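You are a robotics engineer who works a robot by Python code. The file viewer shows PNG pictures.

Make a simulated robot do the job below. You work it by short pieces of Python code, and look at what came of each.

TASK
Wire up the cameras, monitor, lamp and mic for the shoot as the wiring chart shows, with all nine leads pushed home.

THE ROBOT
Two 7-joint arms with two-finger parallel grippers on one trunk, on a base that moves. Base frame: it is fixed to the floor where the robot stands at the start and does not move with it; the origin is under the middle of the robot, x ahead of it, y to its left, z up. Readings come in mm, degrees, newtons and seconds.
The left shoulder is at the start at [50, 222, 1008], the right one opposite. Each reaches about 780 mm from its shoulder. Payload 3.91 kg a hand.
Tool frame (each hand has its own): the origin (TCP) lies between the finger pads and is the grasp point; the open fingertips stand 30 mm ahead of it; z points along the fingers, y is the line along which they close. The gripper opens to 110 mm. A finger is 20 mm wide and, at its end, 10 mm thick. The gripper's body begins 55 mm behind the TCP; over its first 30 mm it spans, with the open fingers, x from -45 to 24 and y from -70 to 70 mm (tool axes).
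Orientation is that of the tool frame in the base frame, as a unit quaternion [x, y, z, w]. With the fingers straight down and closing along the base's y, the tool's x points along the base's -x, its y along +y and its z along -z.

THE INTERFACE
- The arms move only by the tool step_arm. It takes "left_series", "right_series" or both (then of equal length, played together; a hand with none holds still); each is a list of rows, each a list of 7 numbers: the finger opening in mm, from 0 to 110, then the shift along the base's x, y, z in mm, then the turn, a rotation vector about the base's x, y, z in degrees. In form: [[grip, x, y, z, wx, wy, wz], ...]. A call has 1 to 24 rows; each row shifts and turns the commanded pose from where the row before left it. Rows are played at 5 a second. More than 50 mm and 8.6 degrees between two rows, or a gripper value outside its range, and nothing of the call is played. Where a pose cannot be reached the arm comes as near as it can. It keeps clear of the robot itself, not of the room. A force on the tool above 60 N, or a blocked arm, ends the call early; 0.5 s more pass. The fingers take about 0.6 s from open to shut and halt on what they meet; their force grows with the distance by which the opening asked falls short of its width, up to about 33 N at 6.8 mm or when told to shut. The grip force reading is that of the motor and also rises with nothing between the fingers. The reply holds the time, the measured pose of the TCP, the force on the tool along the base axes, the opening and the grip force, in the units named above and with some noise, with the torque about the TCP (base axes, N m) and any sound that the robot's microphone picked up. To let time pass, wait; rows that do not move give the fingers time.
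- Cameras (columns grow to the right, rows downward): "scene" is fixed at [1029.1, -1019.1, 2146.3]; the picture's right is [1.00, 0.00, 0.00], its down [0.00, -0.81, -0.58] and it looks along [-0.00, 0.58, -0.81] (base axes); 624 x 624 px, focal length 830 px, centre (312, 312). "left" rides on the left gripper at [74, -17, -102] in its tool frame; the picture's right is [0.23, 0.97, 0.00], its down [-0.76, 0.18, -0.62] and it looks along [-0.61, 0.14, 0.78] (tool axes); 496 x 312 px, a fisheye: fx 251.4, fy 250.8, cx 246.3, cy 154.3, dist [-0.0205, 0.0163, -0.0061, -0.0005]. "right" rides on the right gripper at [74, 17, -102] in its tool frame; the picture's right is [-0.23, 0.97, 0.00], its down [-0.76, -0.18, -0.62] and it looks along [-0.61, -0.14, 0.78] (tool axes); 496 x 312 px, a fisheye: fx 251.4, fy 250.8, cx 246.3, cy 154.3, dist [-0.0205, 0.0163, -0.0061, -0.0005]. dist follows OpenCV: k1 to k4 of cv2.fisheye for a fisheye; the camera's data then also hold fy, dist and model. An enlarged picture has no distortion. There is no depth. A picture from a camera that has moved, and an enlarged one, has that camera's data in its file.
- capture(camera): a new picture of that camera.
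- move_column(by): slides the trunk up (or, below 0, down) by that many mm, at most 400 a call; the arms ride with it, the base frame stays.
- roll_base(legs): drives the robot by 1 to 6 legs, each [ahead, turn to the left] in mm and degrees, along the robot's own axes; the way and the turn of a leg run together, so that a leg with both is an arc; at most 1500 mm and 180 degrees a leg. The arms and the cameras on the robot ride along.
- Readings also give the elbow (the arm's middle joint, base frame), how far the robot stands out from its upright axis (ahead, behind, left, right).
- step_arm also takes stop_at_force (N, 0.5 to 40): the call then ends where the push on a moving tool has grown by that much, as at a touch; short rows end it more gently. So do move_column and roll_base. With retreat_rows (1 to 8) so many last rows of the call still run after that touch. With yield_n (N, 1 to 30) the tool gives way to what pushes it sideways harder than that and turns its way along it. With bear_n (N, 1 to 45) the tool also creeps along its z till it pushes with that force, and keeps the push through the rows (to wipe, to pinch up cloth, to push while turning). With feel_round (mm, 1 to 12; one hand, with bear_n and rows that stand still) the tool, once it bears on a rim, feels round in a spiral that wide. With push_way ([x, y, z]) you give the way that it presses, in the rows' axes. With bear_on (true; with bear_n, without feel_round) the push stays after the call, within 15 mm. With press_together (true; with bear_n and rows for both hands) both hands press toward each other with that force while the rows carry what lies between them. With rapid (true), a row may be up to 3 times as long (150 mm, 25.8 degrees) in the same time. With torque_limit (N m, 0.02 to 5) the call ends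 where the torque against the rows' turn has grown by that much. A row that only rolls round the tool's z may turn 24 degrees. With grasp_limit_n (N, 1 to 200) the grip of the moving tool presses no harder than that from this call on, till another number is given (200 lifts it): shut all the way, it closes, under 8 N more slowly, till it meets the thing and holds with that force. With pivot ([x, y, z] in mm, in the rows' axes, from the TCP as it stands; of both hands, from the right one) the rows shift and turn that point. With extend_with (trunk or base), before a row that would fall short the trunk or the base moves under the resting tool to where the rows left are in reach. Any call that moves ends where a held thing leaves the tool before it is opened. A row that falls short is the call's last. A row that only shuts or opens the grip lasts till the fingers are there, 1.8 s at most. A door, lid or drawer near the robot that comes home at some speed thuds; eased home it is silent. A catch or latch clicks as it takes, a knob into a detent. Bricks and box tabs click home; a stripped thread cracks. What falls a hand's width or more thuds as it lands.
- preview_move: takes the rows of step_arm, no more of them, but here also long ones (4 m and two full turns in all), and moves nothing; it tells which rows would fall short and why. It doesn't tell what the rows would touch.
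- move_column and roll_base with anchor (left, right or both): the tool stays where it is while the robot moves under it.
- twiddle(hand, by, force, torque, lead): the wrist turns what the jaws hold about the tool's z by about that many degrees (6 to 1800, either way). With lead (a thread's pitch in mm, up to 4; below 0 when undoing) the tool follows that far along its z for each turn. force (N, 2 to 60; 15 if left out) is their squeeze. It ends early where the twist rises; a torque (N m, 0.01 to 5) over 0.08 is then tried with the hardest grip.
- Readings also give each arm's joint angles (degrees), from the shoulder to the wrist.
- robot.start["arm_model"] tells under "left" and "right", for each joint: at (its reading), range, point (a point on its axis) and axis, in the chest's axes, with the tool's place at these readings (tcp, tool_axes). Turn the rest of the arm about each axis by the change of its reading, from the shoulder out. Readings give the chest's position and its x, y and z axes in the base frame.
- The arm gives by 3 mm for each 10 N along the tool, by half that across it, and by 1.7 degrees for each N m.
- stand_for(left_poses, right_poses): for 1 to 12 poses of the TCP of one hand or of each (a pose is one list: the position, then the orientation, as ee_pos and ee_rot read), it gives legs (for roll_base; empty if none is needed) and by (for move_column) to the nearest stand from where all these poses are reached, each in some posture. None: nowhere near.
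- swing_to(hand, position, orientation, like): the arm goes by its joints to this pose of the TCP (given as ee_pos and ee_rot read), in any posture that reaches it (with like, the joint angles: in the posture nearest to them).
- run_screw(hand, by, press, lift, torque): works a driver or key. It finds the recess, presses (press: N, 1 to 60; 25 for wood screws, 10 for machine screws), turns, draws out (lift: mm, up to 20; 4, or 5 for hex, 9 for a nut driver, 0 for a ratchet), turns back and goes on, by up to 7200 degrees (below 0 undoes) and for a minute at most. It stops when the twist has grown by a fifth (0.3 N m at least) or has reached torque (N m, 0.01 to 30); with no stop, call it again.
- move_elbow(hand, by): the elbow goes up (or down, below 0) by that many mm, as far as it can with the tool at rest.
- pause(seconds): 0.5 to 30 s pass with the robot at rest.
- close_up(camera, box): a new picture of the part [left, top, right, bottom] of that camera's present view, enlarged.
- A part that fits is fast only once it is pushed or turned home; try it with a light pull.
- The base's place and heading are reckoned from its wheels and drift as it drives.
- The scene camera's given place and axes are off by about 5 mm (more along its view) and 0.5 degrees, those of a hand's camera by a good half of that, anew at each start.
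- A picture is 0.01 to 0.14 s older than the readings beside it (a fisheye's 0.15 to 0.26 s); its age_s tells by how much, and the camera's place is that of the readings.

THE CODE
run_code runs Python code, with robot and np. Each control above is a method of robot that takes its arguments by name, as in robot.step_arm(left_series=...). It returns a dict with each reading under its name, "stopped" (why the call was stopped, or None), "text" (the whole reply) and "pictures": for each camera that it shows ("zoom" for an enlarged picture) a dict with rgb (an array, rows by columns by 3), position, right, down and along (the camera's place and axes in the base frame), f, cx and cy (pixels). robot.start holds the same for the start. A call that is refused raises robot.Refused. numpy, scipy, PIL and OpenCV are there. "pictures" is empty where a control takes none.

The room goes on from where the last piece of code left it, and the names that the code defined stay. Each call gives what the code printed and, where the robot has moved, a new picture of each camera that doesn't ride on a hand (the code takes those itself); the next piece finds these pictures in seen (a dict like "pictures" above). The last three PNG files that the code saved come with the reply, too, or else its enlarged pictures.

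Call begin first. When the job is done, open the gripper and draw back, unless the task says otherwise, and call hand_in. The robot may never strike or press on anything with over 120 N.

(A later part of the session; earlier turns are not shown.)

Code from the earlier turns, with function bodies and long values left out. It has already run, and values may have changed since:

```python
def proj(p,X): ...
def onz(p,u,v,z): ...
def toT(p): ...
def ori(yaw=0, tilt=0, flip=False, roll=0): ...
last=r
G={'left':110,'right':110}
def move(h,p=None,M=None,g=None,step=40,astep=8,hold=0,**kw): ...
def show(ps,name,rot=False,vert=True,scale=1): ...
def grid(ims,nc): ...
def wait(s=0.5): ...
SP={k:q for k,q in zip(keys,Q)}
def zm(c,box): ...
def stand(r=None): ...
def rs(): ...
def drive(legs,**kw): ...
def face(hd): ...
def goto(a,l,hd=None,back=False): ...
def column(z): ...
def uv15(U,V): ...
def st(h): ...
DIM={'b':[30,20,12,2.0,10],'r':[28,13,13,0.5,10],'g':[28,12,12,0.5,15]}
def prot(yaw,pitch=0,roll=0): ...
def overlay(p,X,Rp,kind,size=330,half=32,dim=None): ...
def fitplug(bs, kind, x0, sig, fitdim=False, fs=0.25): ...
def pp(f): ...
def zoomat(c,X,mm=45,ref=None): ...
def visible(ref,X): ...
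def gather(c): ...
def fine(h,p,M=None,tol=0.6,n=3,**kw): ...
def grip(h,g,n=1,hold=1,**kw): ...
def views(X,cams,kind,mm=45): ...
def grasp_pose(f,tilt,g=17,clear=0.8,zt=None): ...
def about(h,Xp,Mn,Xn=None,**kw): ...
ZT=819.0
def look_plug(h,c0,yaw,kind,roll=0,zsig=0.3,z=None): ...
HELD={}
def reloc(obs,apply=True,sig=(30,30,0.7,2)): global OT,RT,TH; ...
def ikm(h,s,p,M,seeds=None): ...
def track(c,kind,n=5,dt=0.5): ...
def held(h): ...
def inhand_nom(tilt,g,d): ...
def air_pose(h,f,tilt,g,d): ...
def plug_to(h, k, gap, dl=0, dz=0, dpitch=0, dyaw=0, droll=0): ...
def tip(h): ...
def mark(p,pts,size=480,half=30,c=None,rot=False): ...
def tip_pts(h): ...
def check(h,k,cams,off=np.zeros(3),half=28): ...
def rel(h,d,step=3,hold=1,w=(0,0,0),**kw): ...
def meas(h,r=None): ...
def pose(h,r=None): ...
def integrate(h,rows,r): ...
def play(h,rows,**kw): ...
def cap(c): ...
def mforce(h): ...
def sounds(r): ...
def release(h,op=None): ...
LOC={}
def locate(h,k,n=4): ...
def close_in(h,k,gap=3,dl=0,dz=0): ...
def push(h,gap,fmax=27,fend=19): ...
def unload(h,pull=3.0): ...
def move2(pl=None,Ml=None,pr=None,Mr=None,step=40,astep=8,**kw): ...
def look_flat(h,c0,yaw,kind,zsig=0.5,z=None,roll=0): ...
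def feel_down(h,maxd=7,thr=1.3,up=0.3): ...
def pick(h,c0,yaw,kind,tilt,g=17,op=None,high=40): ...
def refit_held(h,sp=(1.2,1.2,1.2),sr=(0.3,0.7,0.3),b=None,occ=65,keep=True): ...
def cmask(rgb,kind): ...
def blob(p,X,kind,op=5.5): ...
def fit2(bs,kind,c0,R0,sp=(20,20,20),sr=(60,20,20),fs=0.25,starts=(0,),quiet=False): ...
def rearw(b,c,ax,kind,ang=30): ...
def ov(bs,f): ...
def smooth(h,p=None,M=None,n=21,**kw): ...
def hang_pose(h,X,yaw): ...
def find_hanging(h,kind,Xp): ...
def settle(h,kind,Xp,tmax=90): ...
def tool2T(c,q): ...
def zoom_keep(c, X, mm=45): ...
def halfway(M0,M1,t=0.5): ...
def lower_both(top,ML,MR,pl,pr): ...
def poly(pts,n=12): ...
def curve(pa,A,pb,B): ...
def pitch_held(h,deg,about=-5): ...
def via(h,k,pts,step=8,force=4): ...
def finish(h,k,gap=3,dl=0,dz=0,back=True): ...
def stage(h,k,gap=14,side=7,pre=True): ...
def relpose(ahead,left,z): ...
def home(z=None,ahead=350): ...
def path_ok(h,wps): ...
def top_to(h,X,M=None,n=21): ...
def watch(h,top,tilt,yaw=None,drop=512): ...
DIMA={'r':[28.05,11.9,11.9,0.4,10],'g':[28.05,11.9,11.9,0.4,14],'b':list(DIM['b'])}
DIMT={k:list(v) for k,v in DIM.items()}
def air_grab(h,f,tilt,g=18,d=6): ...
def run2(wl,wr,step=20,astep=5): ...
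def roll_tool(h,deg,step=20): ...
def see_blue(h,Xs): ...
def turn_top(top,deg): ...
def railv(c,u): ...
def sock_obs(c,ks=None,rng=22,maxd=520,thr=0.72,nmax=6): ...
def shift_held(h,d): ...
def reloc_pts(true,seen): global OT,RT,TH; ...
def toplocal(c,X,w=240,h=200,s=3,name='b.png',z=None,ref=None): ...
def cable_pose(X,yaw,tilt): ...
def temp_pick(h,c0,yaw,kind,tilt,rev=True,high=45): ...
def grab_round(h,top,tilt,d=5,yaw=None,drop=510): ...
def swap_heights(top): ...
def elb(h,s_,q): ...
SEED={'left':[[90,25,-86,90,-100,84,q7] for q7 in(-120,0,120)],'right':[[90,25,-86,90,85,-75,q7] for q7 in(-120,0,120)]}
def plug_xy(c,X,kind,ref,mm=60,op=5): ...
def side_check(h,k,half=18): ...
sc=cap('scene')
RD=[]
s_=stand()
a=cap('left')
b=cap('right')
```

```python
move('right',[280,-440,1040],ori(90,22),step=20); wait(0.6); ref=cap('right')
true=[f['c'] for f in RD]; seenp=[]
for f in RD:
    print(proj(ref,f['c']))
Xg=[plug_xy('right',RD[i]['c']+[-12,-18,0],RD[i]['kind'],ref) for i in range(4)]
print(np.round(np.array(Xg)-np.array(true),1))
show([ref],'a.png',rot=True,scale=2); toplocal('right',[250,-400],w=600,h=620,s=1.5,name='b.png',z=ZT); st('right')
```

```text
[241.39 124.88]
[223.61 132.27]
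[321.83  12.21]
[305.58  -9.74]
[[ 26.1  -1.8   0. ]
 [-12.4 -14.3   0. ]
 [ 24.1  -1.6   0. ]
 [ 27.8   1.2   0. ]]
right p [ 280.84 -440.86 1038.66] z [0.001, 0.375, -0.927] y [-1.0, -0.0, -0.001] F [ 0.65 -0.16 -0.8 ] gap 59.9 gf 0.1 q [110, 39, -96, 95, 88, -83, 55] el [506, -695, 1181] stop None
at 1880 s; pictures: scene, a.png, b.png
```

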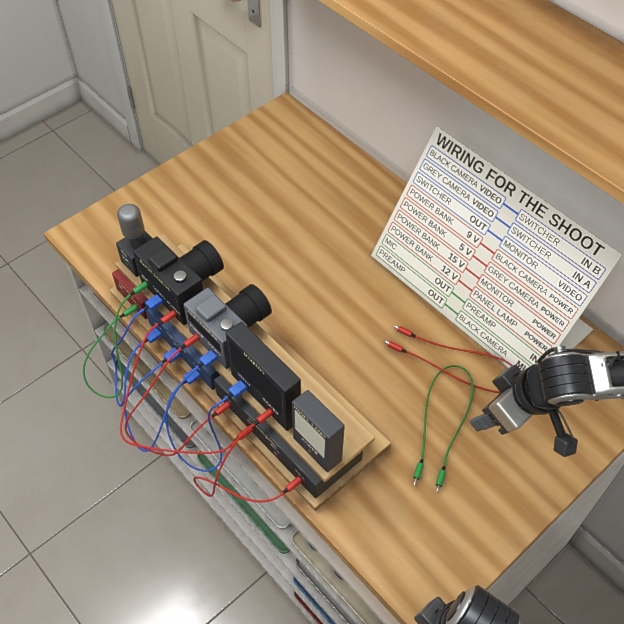

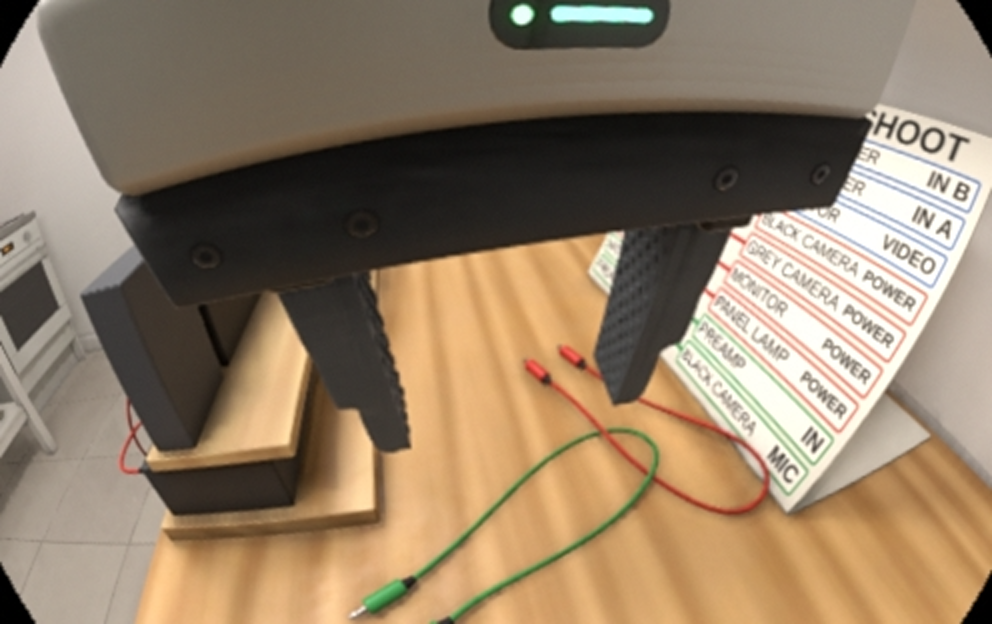

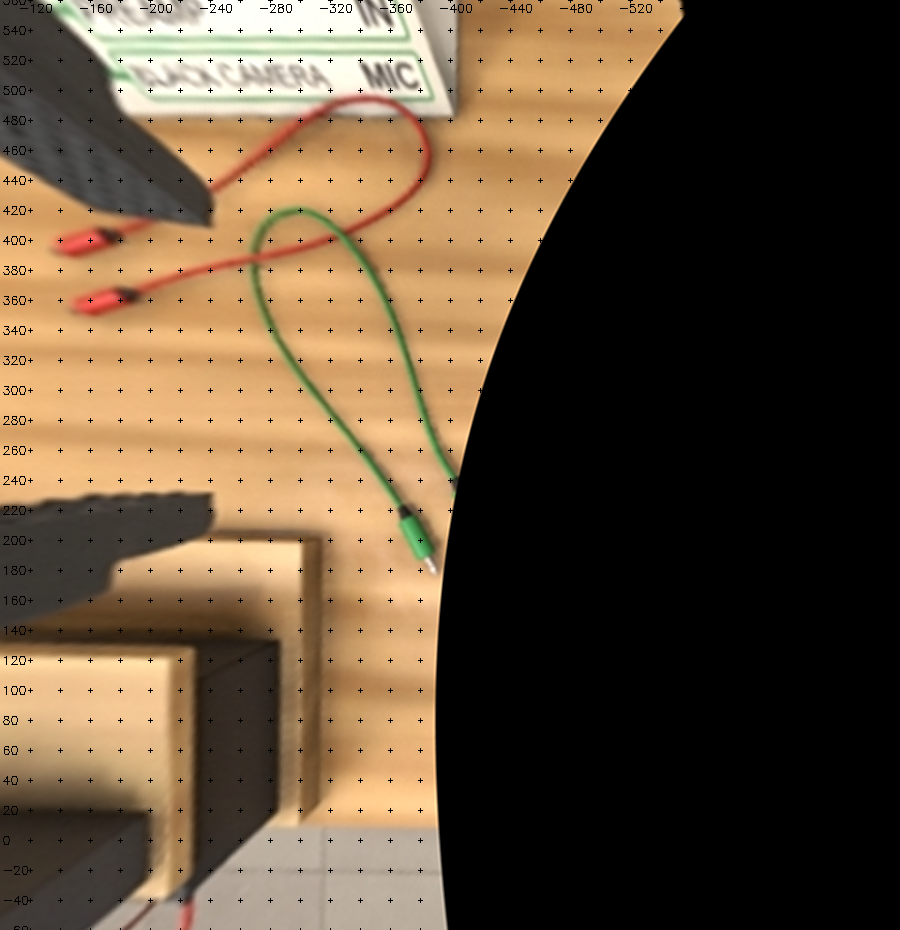

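```python
reloc_pts([true[0],true[2]],[Xg[0],Xg[2]]); print(rs())
drive([[-842-rs()[1],0]]); s_=stand(); hd=s_[2]
for tilt in(14,16,18,20):
    p,M=grasp_pose(RD[1],tilt); m,q=ikm('right',s_,p,M,seeds=SEED['right']); print(tilt,round(m),np.round(q))
p,M=grasp_pose(RD[1],18)
wps=[([330,-230,990],ori(100,18)),(p+[0,0,90],M),(p+[0,0,40],M),(p+[0,0,-3],M)]
if path_ok('right',wps):
    for p_,M_ in wps[:2]: move('right',p_,M_,step=15,astep=6,g=60); st('right')
DIM['r']=DIMT['r']; f,im=look_flat('right',RD[1]['c'],RD[1]['yaw'],'r'); show([im,cap('right')['rgb'][::-1,::-1]],'a.png',vert=False)
```

```text
frame shift [26.93 -0.04] -0.37808554451483894 res 0.403039371018707
[  87.45 -966.37   89.82]
drive stopped in leg 1: the robot was blocked (the scanner: something stands in the base's way); the commanded pose is now the measured one [  86.76 -886.53   89.92] [549.0, 293.0, 497.0, 459.0]
14 -30 [ 83.  17. -90.  21.  92. -65. -14.]
16 -28 [ 82.  17. -82.  20.  86. -65. -15.]
18 -23 [ 81.  17. -82.  20.  86. -64. -16.]
20 -18 [ 81.  17. -81.  20.  86. -63. -16.]
right hand would fall short: row 3, 4, 5 (row 3: the arm is stretched; short by 34.0 mm and 3.0 degrees; no clear posture reaches the last pose from here; it does with the base 100.0 mm ahead and 0.0 to the left; with extend_with the robot looks for a place from which the rows are in reach)
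fit c [ 368.54 -157.96  824.9 ] ax [-0.283, 0.959, -0.001] wide  rms 0.14 med 0.1
at 1885 s; pictures: scene, a.png
```

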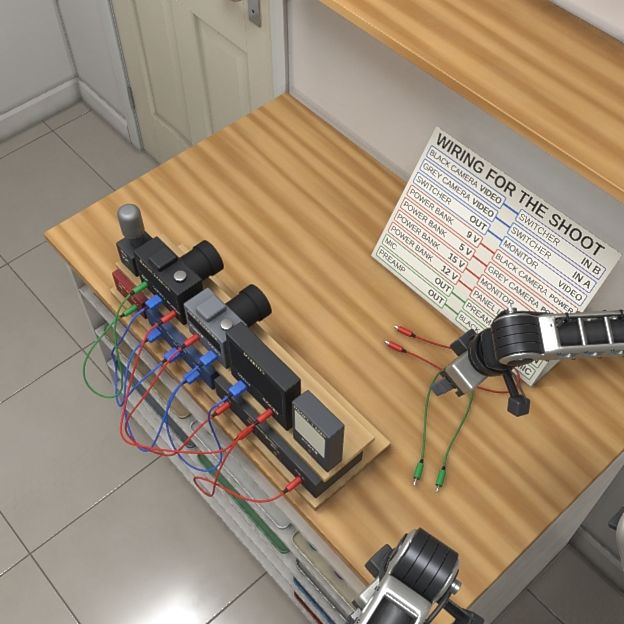

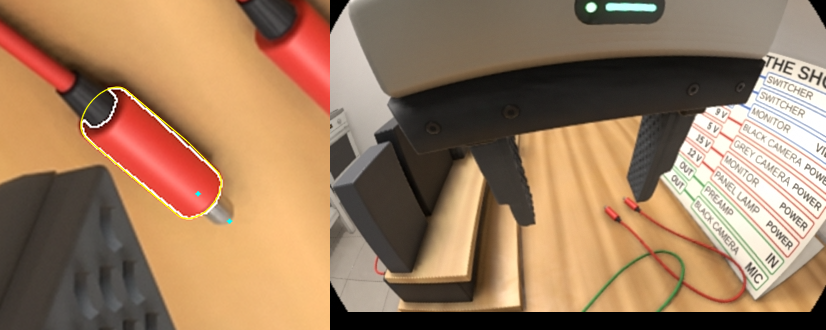

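```python
for ff in(f,RD[0]):
  for tilt in(24,28,32,36,40):
    p,M=grasp_pose(ff,tilt); m,q=ikm('right',s_,p,M,seeds=SEED['right']); print(np.round(ff['c']),tilt,round(m),np.round(q),np.round(elb('right',s_,q)))
for c in([340,-250,825],[320,-280,825]):
    p,M=grasp_pose(dict(c=np.array(c,float),yaw=100,kind='r'),14); m,q=ikm('right',s_,p,M,seeds=SEED['right']); print(c,round(m),np.round(q))
print(last['text'])
```

```text
[ 369. -158.  825.] 24 -8 [ 82.   8. -75.   5.  88. -60. -29.] [ 330. -539. 1066.]
[ 369. -158.  825.] 28 12 [ 80.  15. -75.  14.  86. -57. -22.] [ 370. -546. 1055.]
[ 369. -158.  825.] 32 28 [ 78.  24. -80.  30.  87. -52. -13.] [ 413. -559. 1047.]
[ 369. -158.  825.] 36 37 [ 79.  29. -86.  39.  90. -46.  -9.] [ 436. -569. 1048.]
[ 369. -158.  825.] 40 43 [ 75.  32. -80.  45.  83. -43.  -6.] [ 452. -580. 1036.]
[ 330. -172.  825.] 24 23 [ 81.  17. -83.  25.  86. -60. -11.] [ 377. -547. 1057.]
[ 330. -172.  825.] 28 35 [ 80.  23. -83.  37.  84. -56.  -4.] [ 408. -557. 1051.]
[ 330. -172.  825.] 32 43 [ 80.  27. -88.  45.  86. -50.   0.] [ 430. -565. 1054.]
[ 330. -172.  825.] 36 49 [ 80.  31. -90.  51.  84. -44.   4.] [ 446. -573. 1053.]
[ 330. -172.  825.] 40 53 [ 80.  34. -92.  55.  82. -39.   8.] [ 459. -581. 1052.]
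[340, -250, 825] 46 [ 84.  32. -92.  57.  85. -69.  16.]
[320, -280, 825] 45 [ 85.  36. -93.  70.  82. -70.  25.]
clock: 1885.4
left_ee_pos: [1229.1, -692.4, 1089.1]
left_ee_rot: [0.902, -0.423, -0.08, -0.036]
left_contact_force: [0.3, -0.7, -1.0]
left_mean force: [0.3, -0.1, 0.5]
left_moment: [0.0, 0.02, 0.0]
left_finger_gap: 109.8
left_grip_force: 0.0
left_joint angles: [115.0, 49.1, -80.2, 121.0, -70.4, 102.8, -104.7]
left_elbow: [1094.0, -943.1, 1191.8]
right_ee_pos: [1376.1, -339.5, 1037.7]
right_ee_rot: [0.89, -0.413, -0.174, -0.082]
right_contact_force: [-1.4, 1.3, 0.0]
right_mean force: [0.14, -0.11, 0.14]
right_moment: [-0.02, 0.0, -0.03]
right_finger_gap: 59.9
right_grip_force: 0.0
right_joint angles: [109.9, 39.1, -95.7, 95.0, 87.7, -82.9, 55.3]
right_elbow: [1708.4, -386.0, 1181.8]
trunk travel left (down, up): [-342.0, 140.0]
robot x, y, heading: [1583.7, -855.5, 129.5]
stands out: [549.0, 293.0, 497.0, 459.0]
chest position: [1582.4, -853.1, 1099.8]
chest axes: [[-0.6357, 0.7719, 0.0], [-0.7719, -0.6357, 0.0], [0.0, 0.0, 1.0]]
stops so far: 2
at 1885 s; pictures: none, as the robot has not moved
```

```python
p,M=grasp_pose(f,33,12)
wps=[([335,-260,960],ori(103,33)),(p+[0,0,40],M),(p+[0,0,-4],M)]
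if path_ok('right',wps):
    move('right',*wps[0],step=15,astep=6,g=60); st('right')
    f,ims=pick('right',f['c'],f['yaw'],'r',33,g=12)
    if f is not None and 8<last['right_finger_gap']<13:
        rel('right',[2,-12,35],step=6); wait(0.6); DIM['r']=DIMA['r']; fr=refit_held('right'); ims+=ov([fr['b']],fr); st('right')
    show([grid(ims,3)],'a.png'); show([zoomat('scene',pose('right')[0],60)],'b.png')
```

```text
every row is in reach
right p [ 335. -260.  960.] z [-0.123, 0.531, -0.839] y [-0.974, -0.225, -0.0] F [-1.37  0.23 -0.2 ] gap 59.9 gf 0.0 q [97, 45, -98, 80, 82, -58, 25] el [506, -613, 1125] stop None
fit c [ 366.78 -159.6   825.06] ax [-0.303, 0.953, 0.001] wide  rms 0.14 med 0.09
fit c [ 368.15 -160.28  824.95] ax [-0.302, 0.953, 0.0] wide  rms 0.13 med 0.09
touch after 4.0 [0.46 0.13 2.03]
aimed [ 372.58 -174.25  850.41] at [ 372.58 -174.25  849.32]
bench 818.4090000000002 plug z 824.9595863596954
right p [ 372.58 -174.25  849.32] z [-0.164, 0.519, -0.839] y [-0.953, -0.302, 0.0] F [-0.02  0.92  2.9 ] gap 10.4 gf 29.6 q [80, 25, -88, 32, 95, -49, -14] el [418, -559, 1054] stop None
[-10.34  -1.5   36.41]
fit c [ 1.01 -0.66 29.16] ax [-0.836, -0.0, 0.549] wide  rms 0.26 med 0.07
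right in hand X [-10.34  -1.5   36.41] -> [-10.72  -0.67  36.85] tilt 33.3
right p [ 373.82 -186.98  885.02] z [-0.165, 0.523, -0.836] y [-0.954, -0.299, 0.001] F [0.37 0.6  0.1 ] gap 10.4 gf 29.4 q [84, 31, -90, 43, 93, -51, -7] el [447, -569, 1074] stop None
at 1904 s; pictures: scene, a.png, b.png
```

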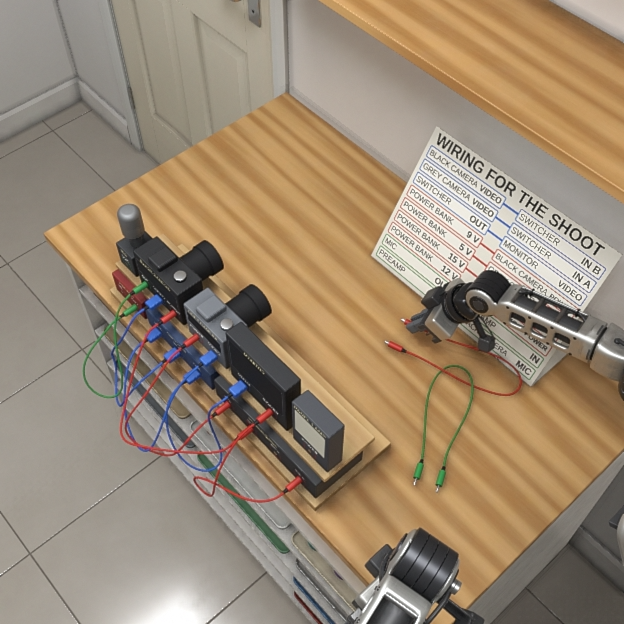

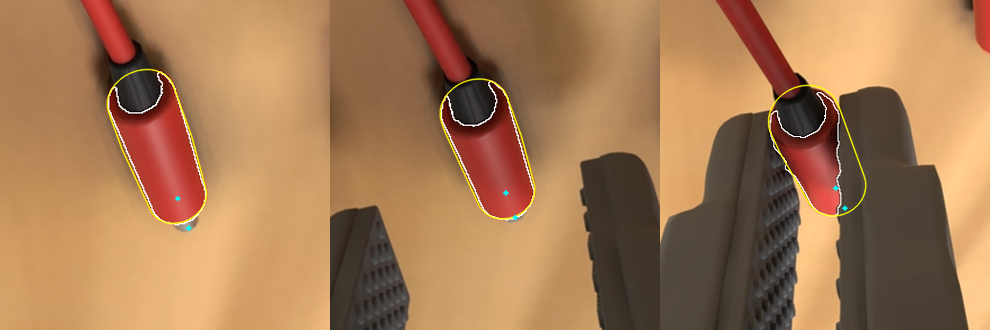

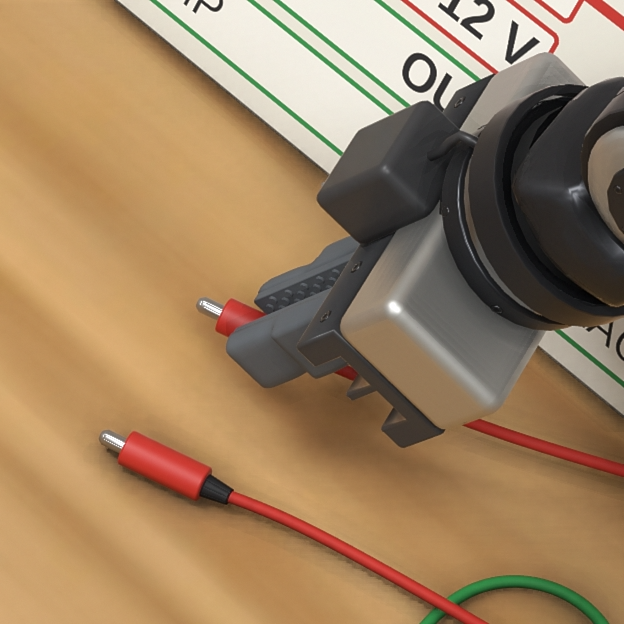

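```python
wps=[([335,-280,980],ori(98,45)),([285,-350,1060],ori(92,65))]
ims=[]
if path_ok('right',wps):
    for p_,M_ in wps: move('right',p_,M_,step=12,astep=5); st('right')
    ims.append(zm('scene',[340,260,600,520]))
    drive([[-75,0]]); column(1190); st('right'); wait(0.6)
    ims.append(zm('scene',[340,260,600,520]))
show(ims,'a.png',vert=False)
```

```text
every row is in reach
right p [ 335. -280.  980.] z [-0.098, 0.7, -0.707] y [-0.99, -0.139, 0.0] F [ 0.12 -0.49 -1.5 ] gap 10.4 gf 30.1 q [96, 52, -96, 95, 64, -53, 44] el [533, -637, 1119] stop None
right p [ 285. -350. 1060.] z [-0.032, 0.906, -0.423] y [-0.999, -0.035, 0.0] F [ 1.45 -0.29  0.6 ] gap 10.4 gf 30.3 q [101, 56, -94, 123, 36, -67, 77] el [548, -658, 1132] stop None
drive None [  88.28 -957.2    90.02] [566.0, 293.0, 497.0, 519.0]
column None 1186.9 [-431.0, 51.0]
right p [ 286.66 -423.56 1148.6 ] z [-0.032, 0.904, -0.427] y [-0.999, -0.037, -0.003] F [ 0.06  0.86 -0.5 ] gap 10.4 gf 30.3 q [101, 56, -94, 123, 36, -67, 77] el [547, -733, 1220] stop None
at 1914 s; pictures: scene, a.png
```

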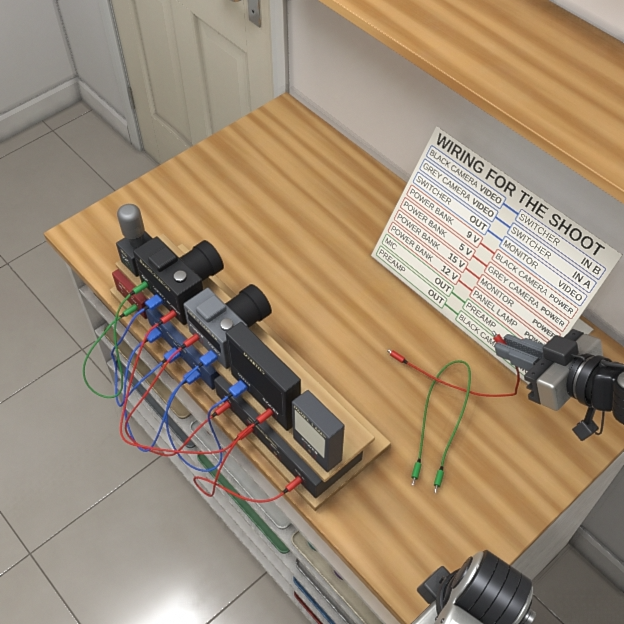

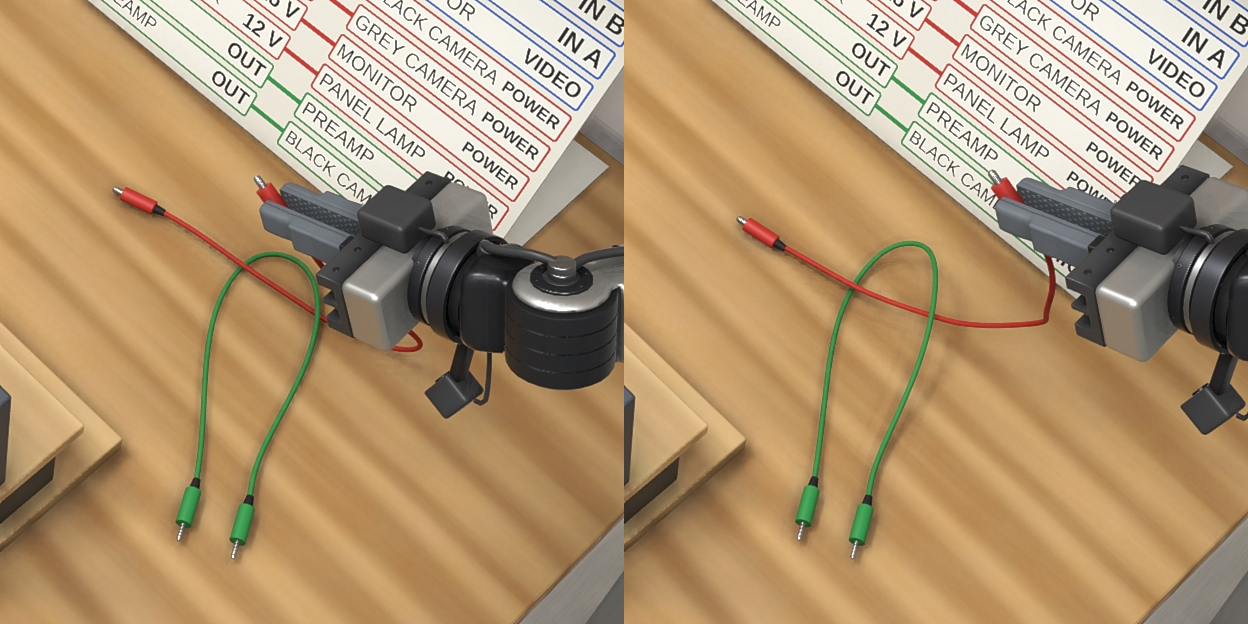

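```python
pH,MH=hang_pose('right',relpose(430,-110,1580),90); print(pH)
wps=[([245,-490,1190],ori(94,80)),([215,-530,1240],ori(94,95)),([200,-535,1300],ori(92,110)),([195,-535,1400],ori(90,123)),(pH,MH)]
ims=[]
if path_ok('right',wps):
    for p_,M_ in wps[:3]:
        move('right',p_,M_,step=7,astep=3); st('right'); wait(0.6); ims.append(zm('scene',[350,280,600,530]))
        if toT(last['right_elbow'])[0]>570: break
show(ims,'a.png',vert=False,scale=0.8)
```

```text
[ 197.79 -553.34 1550.82]
right hand would fall short: row 2, 3 (row 2: joint 4 at its end (1 is at the shoulder); short by 24.0 mm and 5.0 degrees; another posture of the arm reaches the last pose; with extend_with the robot looks for a place from which the rows are in reach)
Traceback (most recent call last):
  File "code176", line 8, in <module>
    show(ims,'a.png',vert=False,scale=0.8)
    ~~~~^^^^^^^^^^^^^^^^^^^^^^^^^^^^^^^^^^
  File "code6", line 11, in show
    m=max(i.shape[ax] for i in ims)
ValueError: max() iterable argument is empty
at 1915 s; pictures: scene
```

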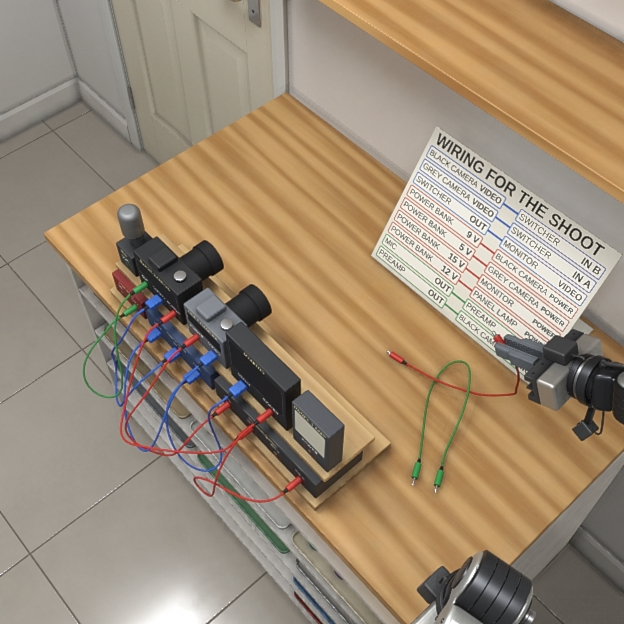

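```python
pH,MH=hang_pose('right',relpose(450,-110,1580),90); print(pH)
wps=[([235,-480,1200],ori(98,62)),([205,-490,1260],ori(98,72)),([195,-490,1320],ori(96,85)),([195,-490,1410],ori(92,105)),(pH,MH)]
ims=[]
if path_ok('right',wps):
    for p_,M_ in wps[:3]:
        move('right',p_,M_,step=7,astep=3); st('right'); wait(0.6); ims.append(zm('scene',[350,280,600,530]))
        if toT(last['right_elbow'])[0]>570: break
    show(ims,'a.png',vert=False,scale=0.8)
```

```text
[ 197.82 -533.34 1550.82]
every row is in reach
right p [ 234.14 -480.82 1199.6 ] z [-0.125, 0.874, -0.469] y [-0.99, -0.138, 0.006] F [-0.73 -0.57 -0.3 ] gap 10.4 gf 29.5 q [110, 52, -88, 130, 51, -75, 76] el [534, -724, 1254] stop None
right p [ 204.68 -489.3  1260.5 ] z [-0.134, 0.943, -0.303] y [-0.99, -0.143, -0.006] F [-0.55 -0.19  0.1 ] gap 10.4 gf 29.8 q [114, 47, -85, 130, 46, -80, 80] el [513, -708, 1278] stop None
right p [ 193.88 -490.75 1321.1 ] z [-0.102, 0.991, -0.091] y [-0.995, -0.102, -0.001] F [-0.09 -0.58 -0.5 ] gap 10.4 gf 29.7 q [118, 43, -84, 128, 37, -83, 83] el [498, -704, 1295] stop None
at 1926 s; pictures: scene, a.png
```

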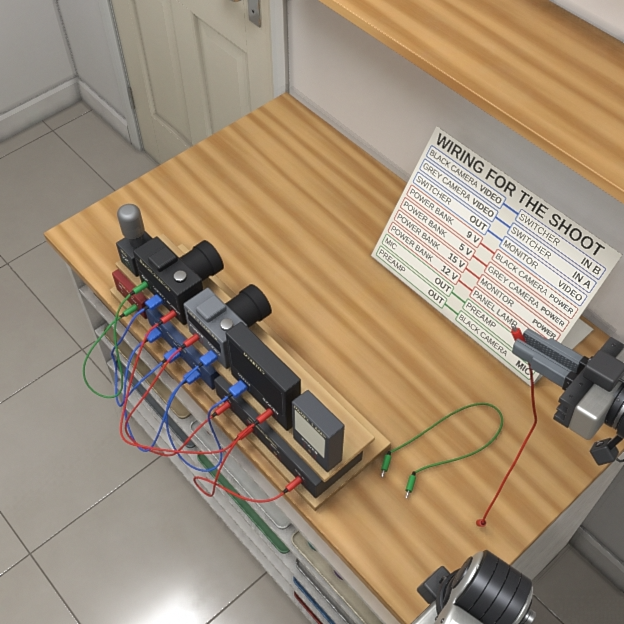

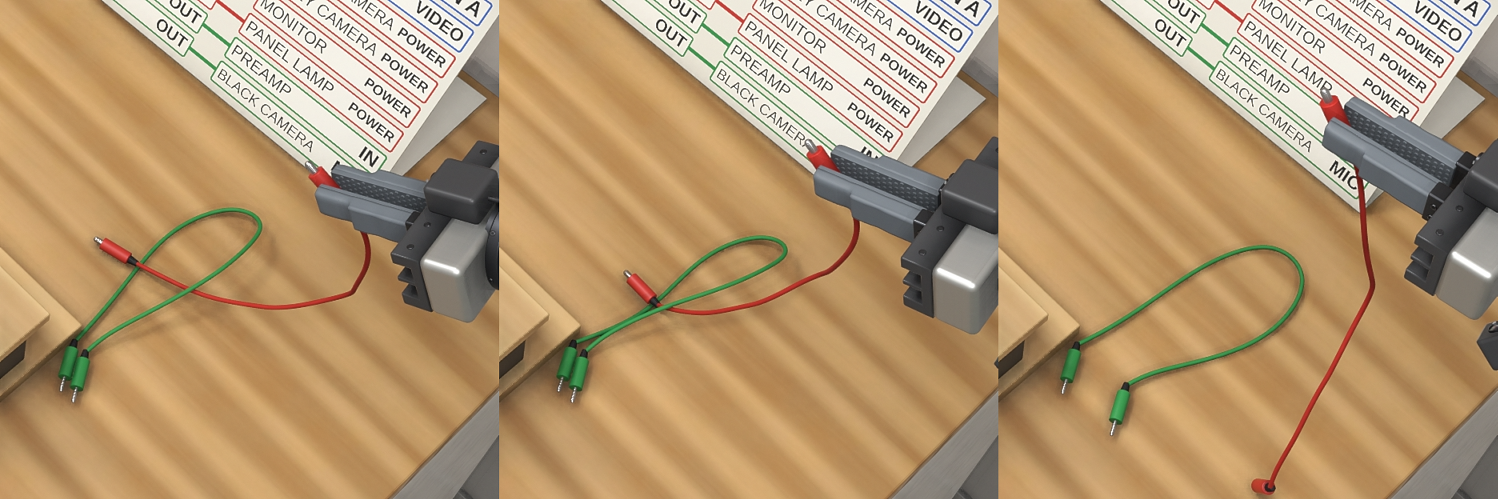

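```python
pH,MH=hang_pose('right',relpose(405,-100,1590),90)
wps=[([190,-500,1410],ori(92,102)),(pH,MH)]
if path_ok('right',wps):
    move('right',*wps[0],step=8,astep=3); smooth('right',pH,MH); st('right'); print(last['stands out'])
    wait(6); face(45); face(0); drive([[-690,0]]); st('right'); st('left')
wait(0.6); show([cap('left'),cap('right')],'a.png',rot=True,vert=False,scale=1.3)
```

```text
every row is in reach
right p [ 186.05 -581.84 1561.  ] z [0.003, 0.836, 0.549] y [-1.0, 0.002, 0.003] F [0.09 0.58 0.  ] gap 10.4 gf 30.2 q [136, 35, -77, 117, 20, -86, 78] el [461, -736, 1376] stop None
[408.0, 293.0, 497.0, 439.0]
drive None [  91.44 -960.59   45.42] [408.0, 293.0, 497.0, 439.0]
drive None [  86.88 -953.71   -0.08] [408.0, 293.0, 497.0, 439.0]
drive None [-597.01 -958.6     0.22] [408.0, 293.0, 497.0, 440.0]
right p [ -218.15 -1057.31  1559.6 ] z [0.837, -0.002, 0.547] y [0.0, 1.0, 0.002] F [ 0.29 -0.11 -0.2 ] gap 10.4 gf 29.7 q [136, 35, -77, 117, 20, -86, 78] el [-376, -1333, 1376] stop None
left p [-246.71 -788.62 1177.9 ] z [0.175, 0.003, -0.985] y [-0.008, 1.0, 0.002] F [-0.11 -0.29  0.2 ] gap 109.8 gf 0.1 q [115, 49, -80, 121, -70, 103, -105] el [-358, -527, 1280] stop None
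at 1953 s; pictures: scene, a.png
```

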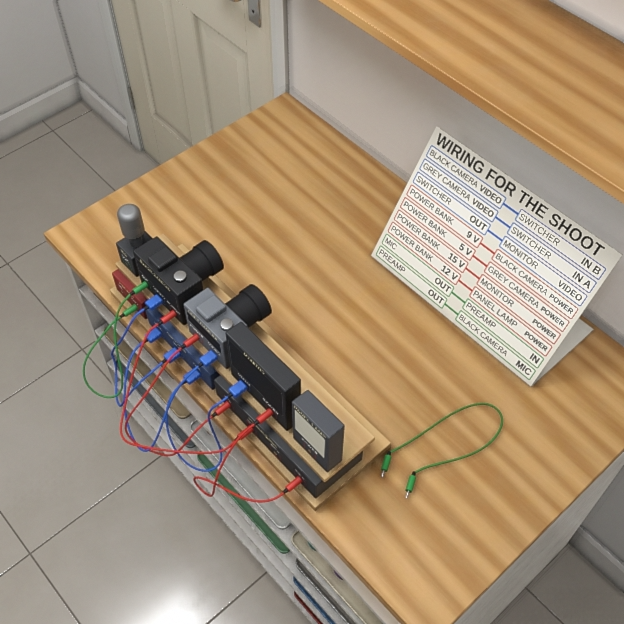

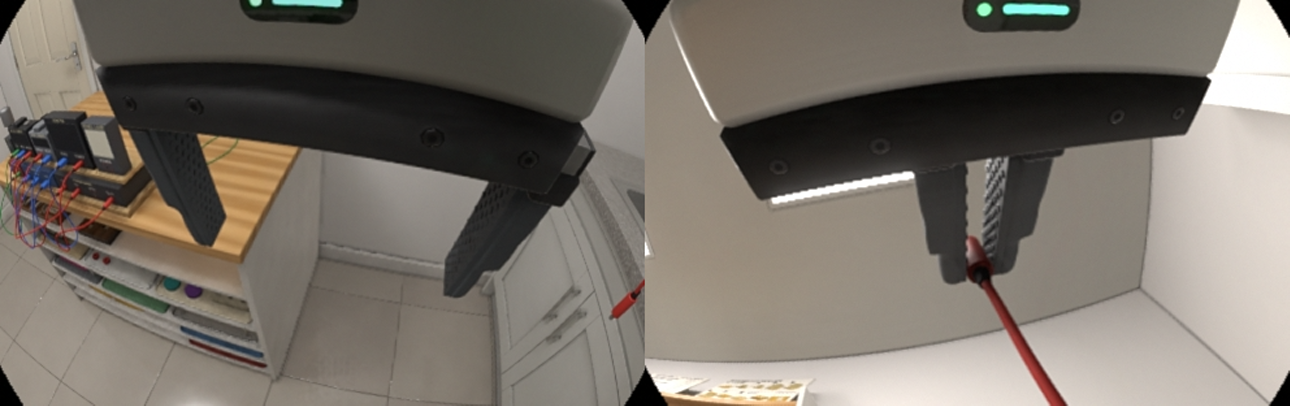

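```python
goto(-595,-215,0); column(1210)
pH,MH=hang_pose('right',relpose(420,-120,1580),0); smooth('right',pH,MH)
move('left',[-175,-110,1050],ori(-15,22),step=25); wait(0.6)
ob=sock_obs('left',['12V','lPOW','pIN','micOUT'],rng=28,maxd=700)
x=reloc(ob,apply=False); print(rs())
show([cap('left')],'a.png',rot=True,scale=2)
```

```text
drive None [-590.26 -228.14    0.42] [408.0, 293.0, 497.0, 440.0]
column None 1209.9 [-453.0, 30.0]
[('12V', 0.96, [-6.5, 4.7]), ('lPOW', 0.98, [-6.2, 3.1]), ('pIN', 0.81, [-17.5, 7.8]), ('micOUT', 0.84, [-16.8, 5.6])]
reloc [ 5.96 -8.07  0.8  -0.45] maxres 0.05
[-590.26 -228.14    0.32]
at 1983 s; pictures: scene, a.png
```

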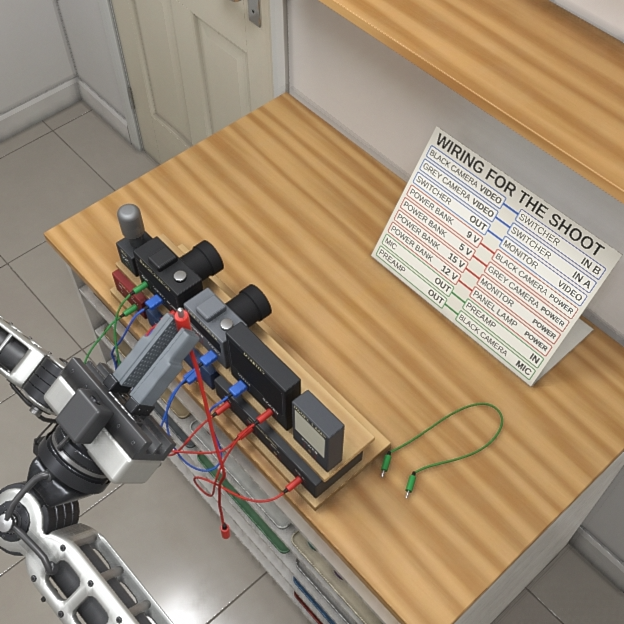

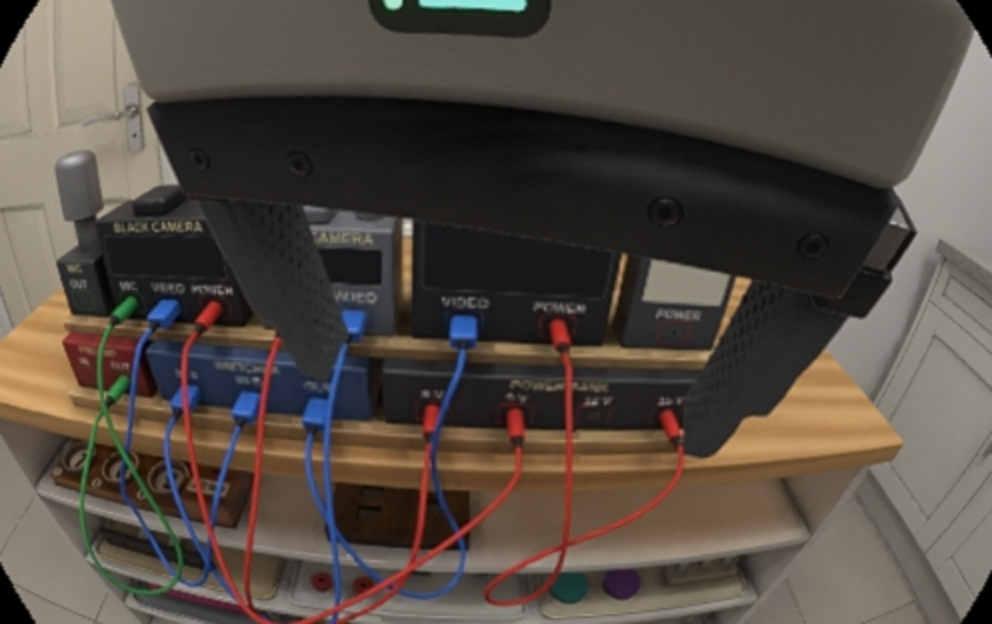

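```python
reloc(ob)
move('left',relpose(370,170,1130),ori(0,10),step=25)
f2=refit_held('right',keep=False)
Xp=held('right')[0]+[0,0,-510]; yaw=-100
Mg=ori(yaw,76,flip=True); u=np.array([np.cos(np.radians(yaw)),np.sin(np.radians(yaw)),0]); pg=Xp-62*u+[0,0,55]; mid=Xp-150*u+[0,0,55]
if path_ok('left',[(mid,Mg),(pg,Mg)]):
    ok,ims=grab_round('left','right',14); print(ok); show([grid(ims+ov([f2['b']],f2),4)],'a.png')
```

```text
[('12V', 0.96, [-6.5, 4.7]), ('lPOW', 0.98, [-6.2, 3.1]), ('pIN', 0.81, [-17.5, 7.8]), ('micOUT', 0.84, [-16.8, 5.6])]
reloc [ 5.96 -8.07  0.8  -0.45] maxres 0.05
fit c [ 2.21 -0.32 30.38] ax [-0.832, -0.0, 0.554] wide  rms 0.55 med 0.27
right in hand X [-10.72  -0.67  36.85] -> [-9.46 -0.32 38.15] tilt 33.7
every row is in reach
every row is in reach
left p [-165.7  -273.09 1125.27] z [-0.168, -0.956, -0.242] y [-0.985, 0.174, -0.0] F [ 0.43 -0.74  0.1 ] gap 109.8 gf 0.1 q [78, 31, -80, 94, -35, 44, -69] el [-293, 145, 1158] stop None
2 0.1; 
fit c [-170.69 -335.35 1067.82] ax [-0.003, -0.017, -1.0] wide  rms 0.08 med 0.06
every row is in reach
fit c [-171.65 -335.32 1066.65] ax [-0.008, -0.022, -1.0] wide  rms 0.07 med 0.04
fit c [-171.8  -334.82 1067.98] ax [-0.008, -0.028, -1.0] wide  rms 0.08 med 0.05
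left p [-168.22 -310.53 1077.31] z [-0.173, -0.961, -0.214] y [-0.984, 0.177, 0.003] F [0.47 0.26 0.4 ] gap 10.5 gf 28.3 q [71, 25, -81, 89, -38, 40, -74] el [-290, 115, 1125] stop None
fit c [-4.05 -0.76 25.74] ax [-0.97, -0.001, 0.242] wide  rms 0.23 med 0.03
left in hand X [-17.47  -0.8   29.35] -> [-17.66  -0.77  29.14] tilt 14.0
True
at 2006 s; pictures: scene, a.png
```

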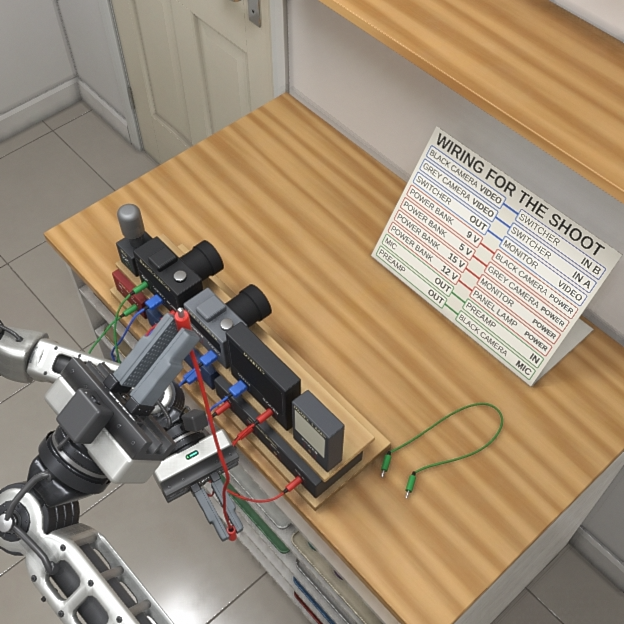

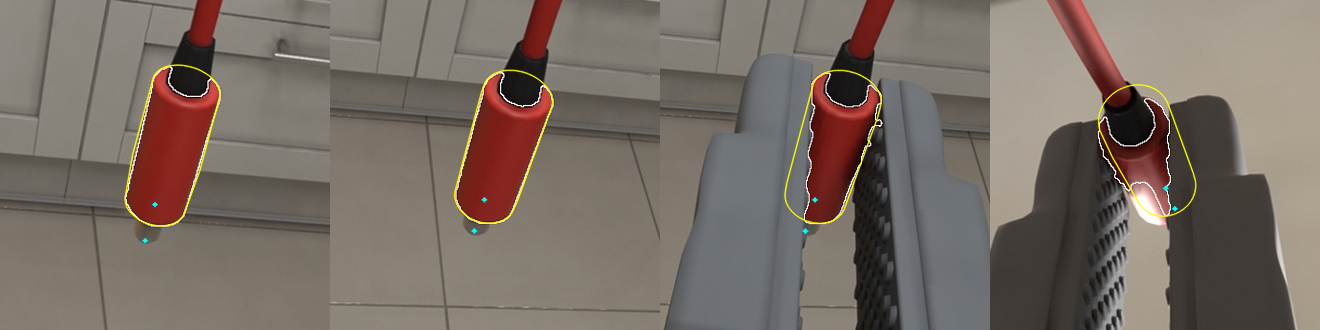

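```python
lower_both('right',ori(-20,14),ori(0,33),np.array([-215,-110,1090.]),np.array([-215,-330,1060.]))
wait(1); f1=refit_held('left'); f2=refit_held('right',keep=False)
X,Rp=held('right'); ref=cap('left'); z=zoomat('left',X-10*Rp[:,0],40,ref)
show(ov([f1['b']],f1)+ov([f2['b']],f2)+[mark(z,tip_pts('right'),half=30,rot=True,size=330)],'b.png',vert=False)
show([cap('left'),cap('right')],'a.png',rot=True,vert=False,scale=1.5)
```

```text
left p [-215. -110. 1090.] z [0.227, -0.083, -0.97] y [0.342, 0.94, -0.0] F [ 0.31 -0.25 -0.9 ] gap 10.5 gf 27.8 q [105, 41, -93, 123, -89, 83, -119] el [-323, 184, 1273] stop None
right p [-215. -330. 1060.] z [0.545, 0.0, -0.839] y [0.0, 1.0, -0.0] F [-0.37  0.82 -0.1 ] gap 10.4 gf 29.7 q [97, 41, -95, 137, 60, -90, 98] el [-304, -619, 1241] stop None
fit c [-4.43 -0.86 25.56] ax [-0.97, -0.001, 0.242] wide  rms 0.08 med 0.02
left in hand X [-17.66  -0.77  29.14] -> [-18.04  -0.86  28.95] tilt 14.0
fit c [ 0.84 -0.83 29.35] ax [-0.834, -0.0, 0.551] wide  rms 0.15 med 0.03
right in hand X [-10.72  -0.67  36.85] -> [-10.86  -0.84  37.08] tilt 33.5
at 2016 s; pictures: scene, b.png, a.png
```

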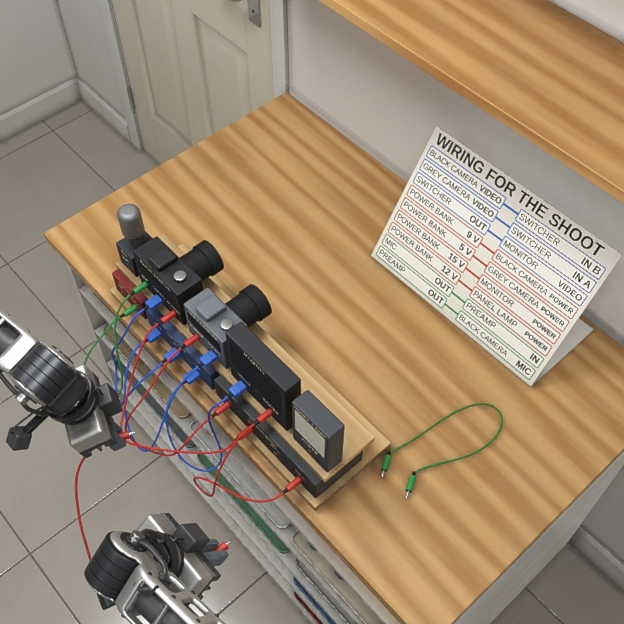

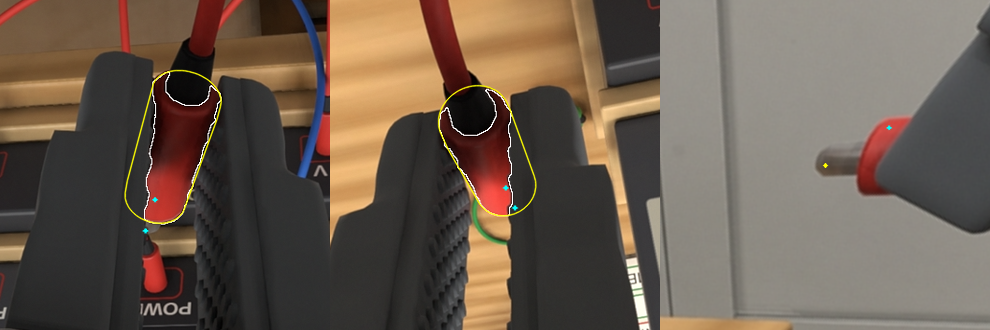

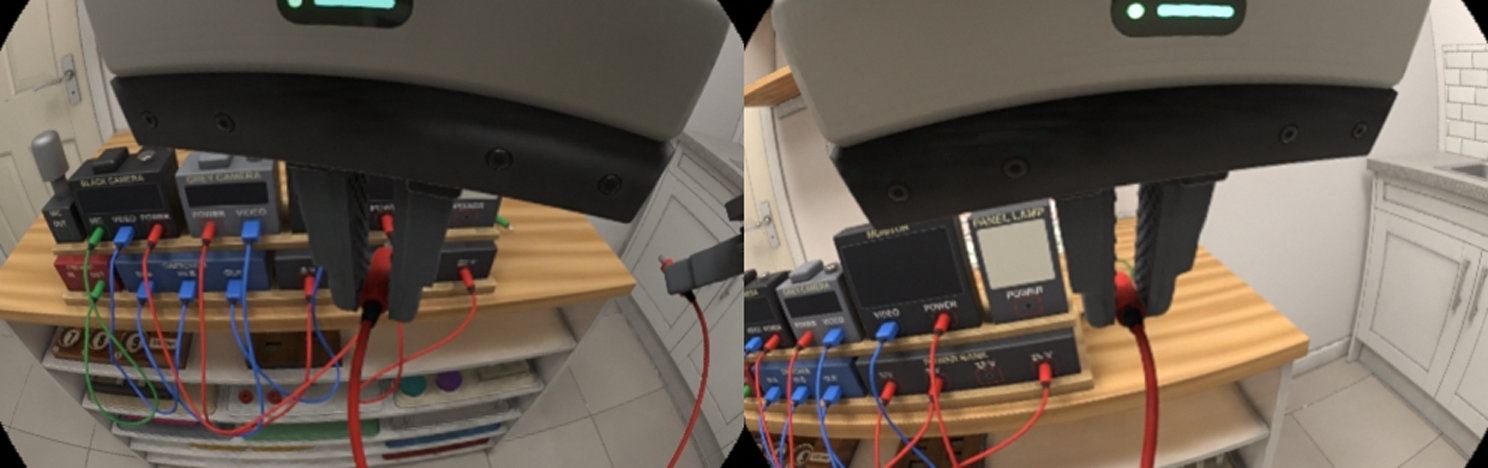

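```python
HELD['right'].update(X=f2['X'],R=f2['R'])
drive([[55,0]]); column(1140)
move2([-130,-205,1010],ori(0,14),[-125,-420,1010],ori(42,33),step=20,astep=5); wait(1.0)
ob=sock_obs('left',['12V','lPOW','pIN','micOUT'],rng=14,maxd=600)+sock_obs('right',['12V','lPOW'],rng=14,maxd=560)
x=reloc(ob,apply=len(ob)>=2,sig=(8,8,0.7,0.4)); print(rs()); st('left'); st('right')
Sx=stage('left','12V'); move('right',[-105,-405,995],ori(44,33),step=15)
rel('left',LOC['12V']+[-5,0,0]-tip('left'),step=3,hold=1,stop_at_force=4); wait(0.7)
ims,z,z2=side_check('left','12V',half=18); show(ims+[z['rgb'][::-1,::-1]],'a.png',vert=False); st('left')
```

```text
drive None [-543.95 -221.87    0.77] [416.0, 293.0, 462.0, 464.0]
column None 1142.8 [-381.0, 102.0]
[('lPOW', 0.95, [-2.2, 0.4]), ('12V', 0.98, [-2.5, 1.3])]
reloc [ 1.42 -1.98  0.64 -0.31] maxres 0.25
[-543.91 -222.79    1.08]
left p [-130.46 -204.93 1008.26] z [0.237, 0.0, -0.971] y [-0.006, 1.0, -0.001] F [-1.01  0.17 -0.4 ] gap 10.5 gf 28.3 q [103, 18, -94, 106, -92, 86, -93] el [-218, 79, 1205] stop None
right p [-123.6  -417.52 1009.89] z [0.404, 0.368, -0.837] y [-0.671, 0.742, 0.002] F [ 0.34 -0.53  0.  ] gap 10.4 gf 29.2 q [97, 73, -92, 128, 86, -61, 17] el [-375, -719, 1155] stop None
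left p [ -42.21 -207.16  879.83] z [0.242, 0.0, -0.97] y [-0.001, 1.0, -0.0] F [-0.26  0.47  0.  ] gap 10.5 gf 28.3 q [90, 12, -104, 83, -103, 72, -106] el [-204, 50, 1136] stop None
[('12V', 0.96, [1.1, -1.1])]
reloc [-0.78  0.92 -0.45 -0.03] maxres 0.01
target seen [-0.    0.   -0.02]
tip - socket [-14.23  -7.41   0.84]
socket in side view [0.88 1.12 0.14] 0.97
tip - socket [-5.  0.  0.]
left p [ -34.21 -199.2   879.19] z [0.247, 0.0, -0.969] y [0.001, 1.0, 0.001] F [ 0.   0.  -0.9] gap 10.5 gf 28.0 q [90, 12, -104, 82, -102, 71, -108] el [-204, 54, 1132] stop None
at 2031 s; pictures: scene, a.png
```

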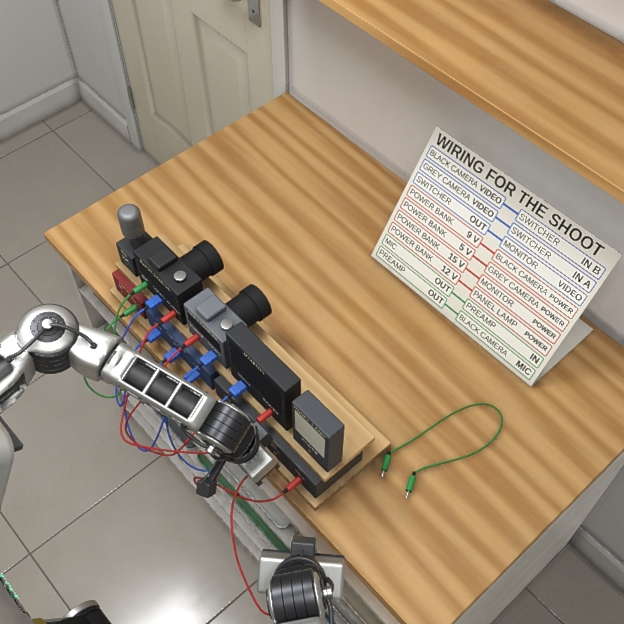

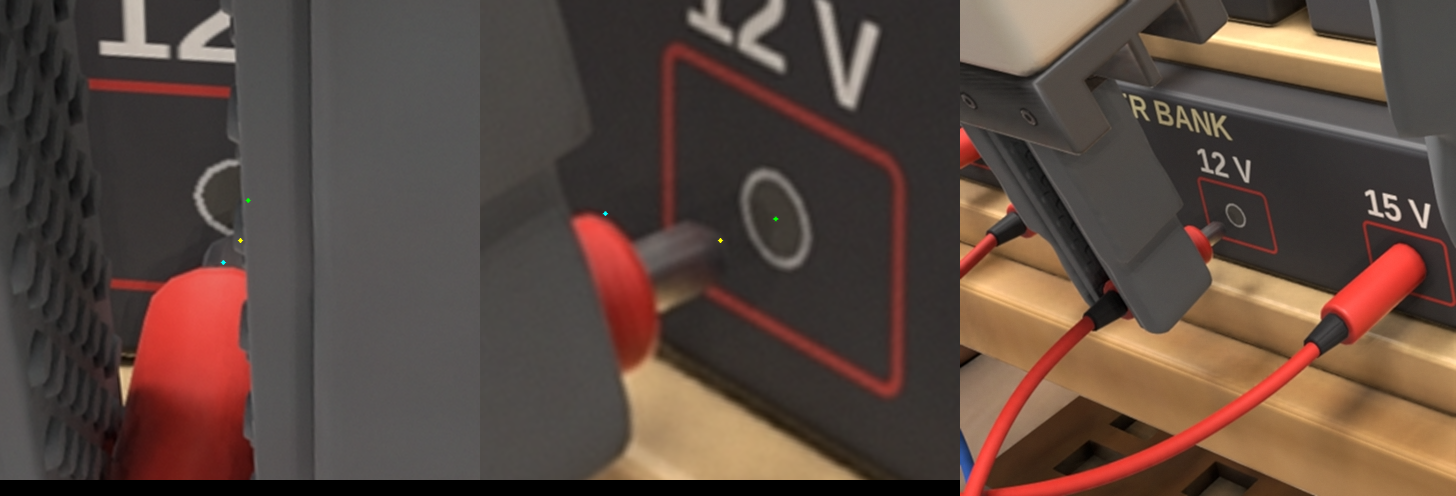

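```python
res=finish('left','12V',dl=0.5,dz=0); print(res); st('left')
if res=='home':
    rel('left',[-20,0,50],step=12,hold=0); wait(0.6)
ims=[]
for c in('left','right'):
    ref=cap(c); ims.append(zoomat(c,SP['12V']+[-15,0,10],70,ref))
show(ims,'a.png',rot=True,vert=False)
```

```text
home -1.5:0,-0,0 0.2:1,0,-0 1.3:-1,-1,1 2.6:-1,-0,0 3.8:-3,-0,0 4.6:-5,0,-0 5.9:-5,0,1 6.8:-8,1,1 7.6:-10,1,3 9.8:-8,1,1 11.2:-8,1,1*heard: snap 12.0:-9,1,1 12.6:-11,2,1 12.9:-14,2,2 13.4:-17,3,2 14.4:-18,3,2 14.6:-21,3,3 lat [0.4  0.34]
unload [ 2.23 -1.84 -0.45] after 6
released [-0.5  -1.26 -0.9 ] []
home
left p [ -27.38 -198.96  897.14] z [0.247, 0.0, -0.969] y [0.001, 1.0, 0.001] F [-0.5  -1.26 -0.9 ] gap 20.5 gf 0.0 q [91, 12, -103, 80, -100, 73, -110] el [-206, 49, 1143] stop None
at 2056 s; pictures: scene, a.png
```

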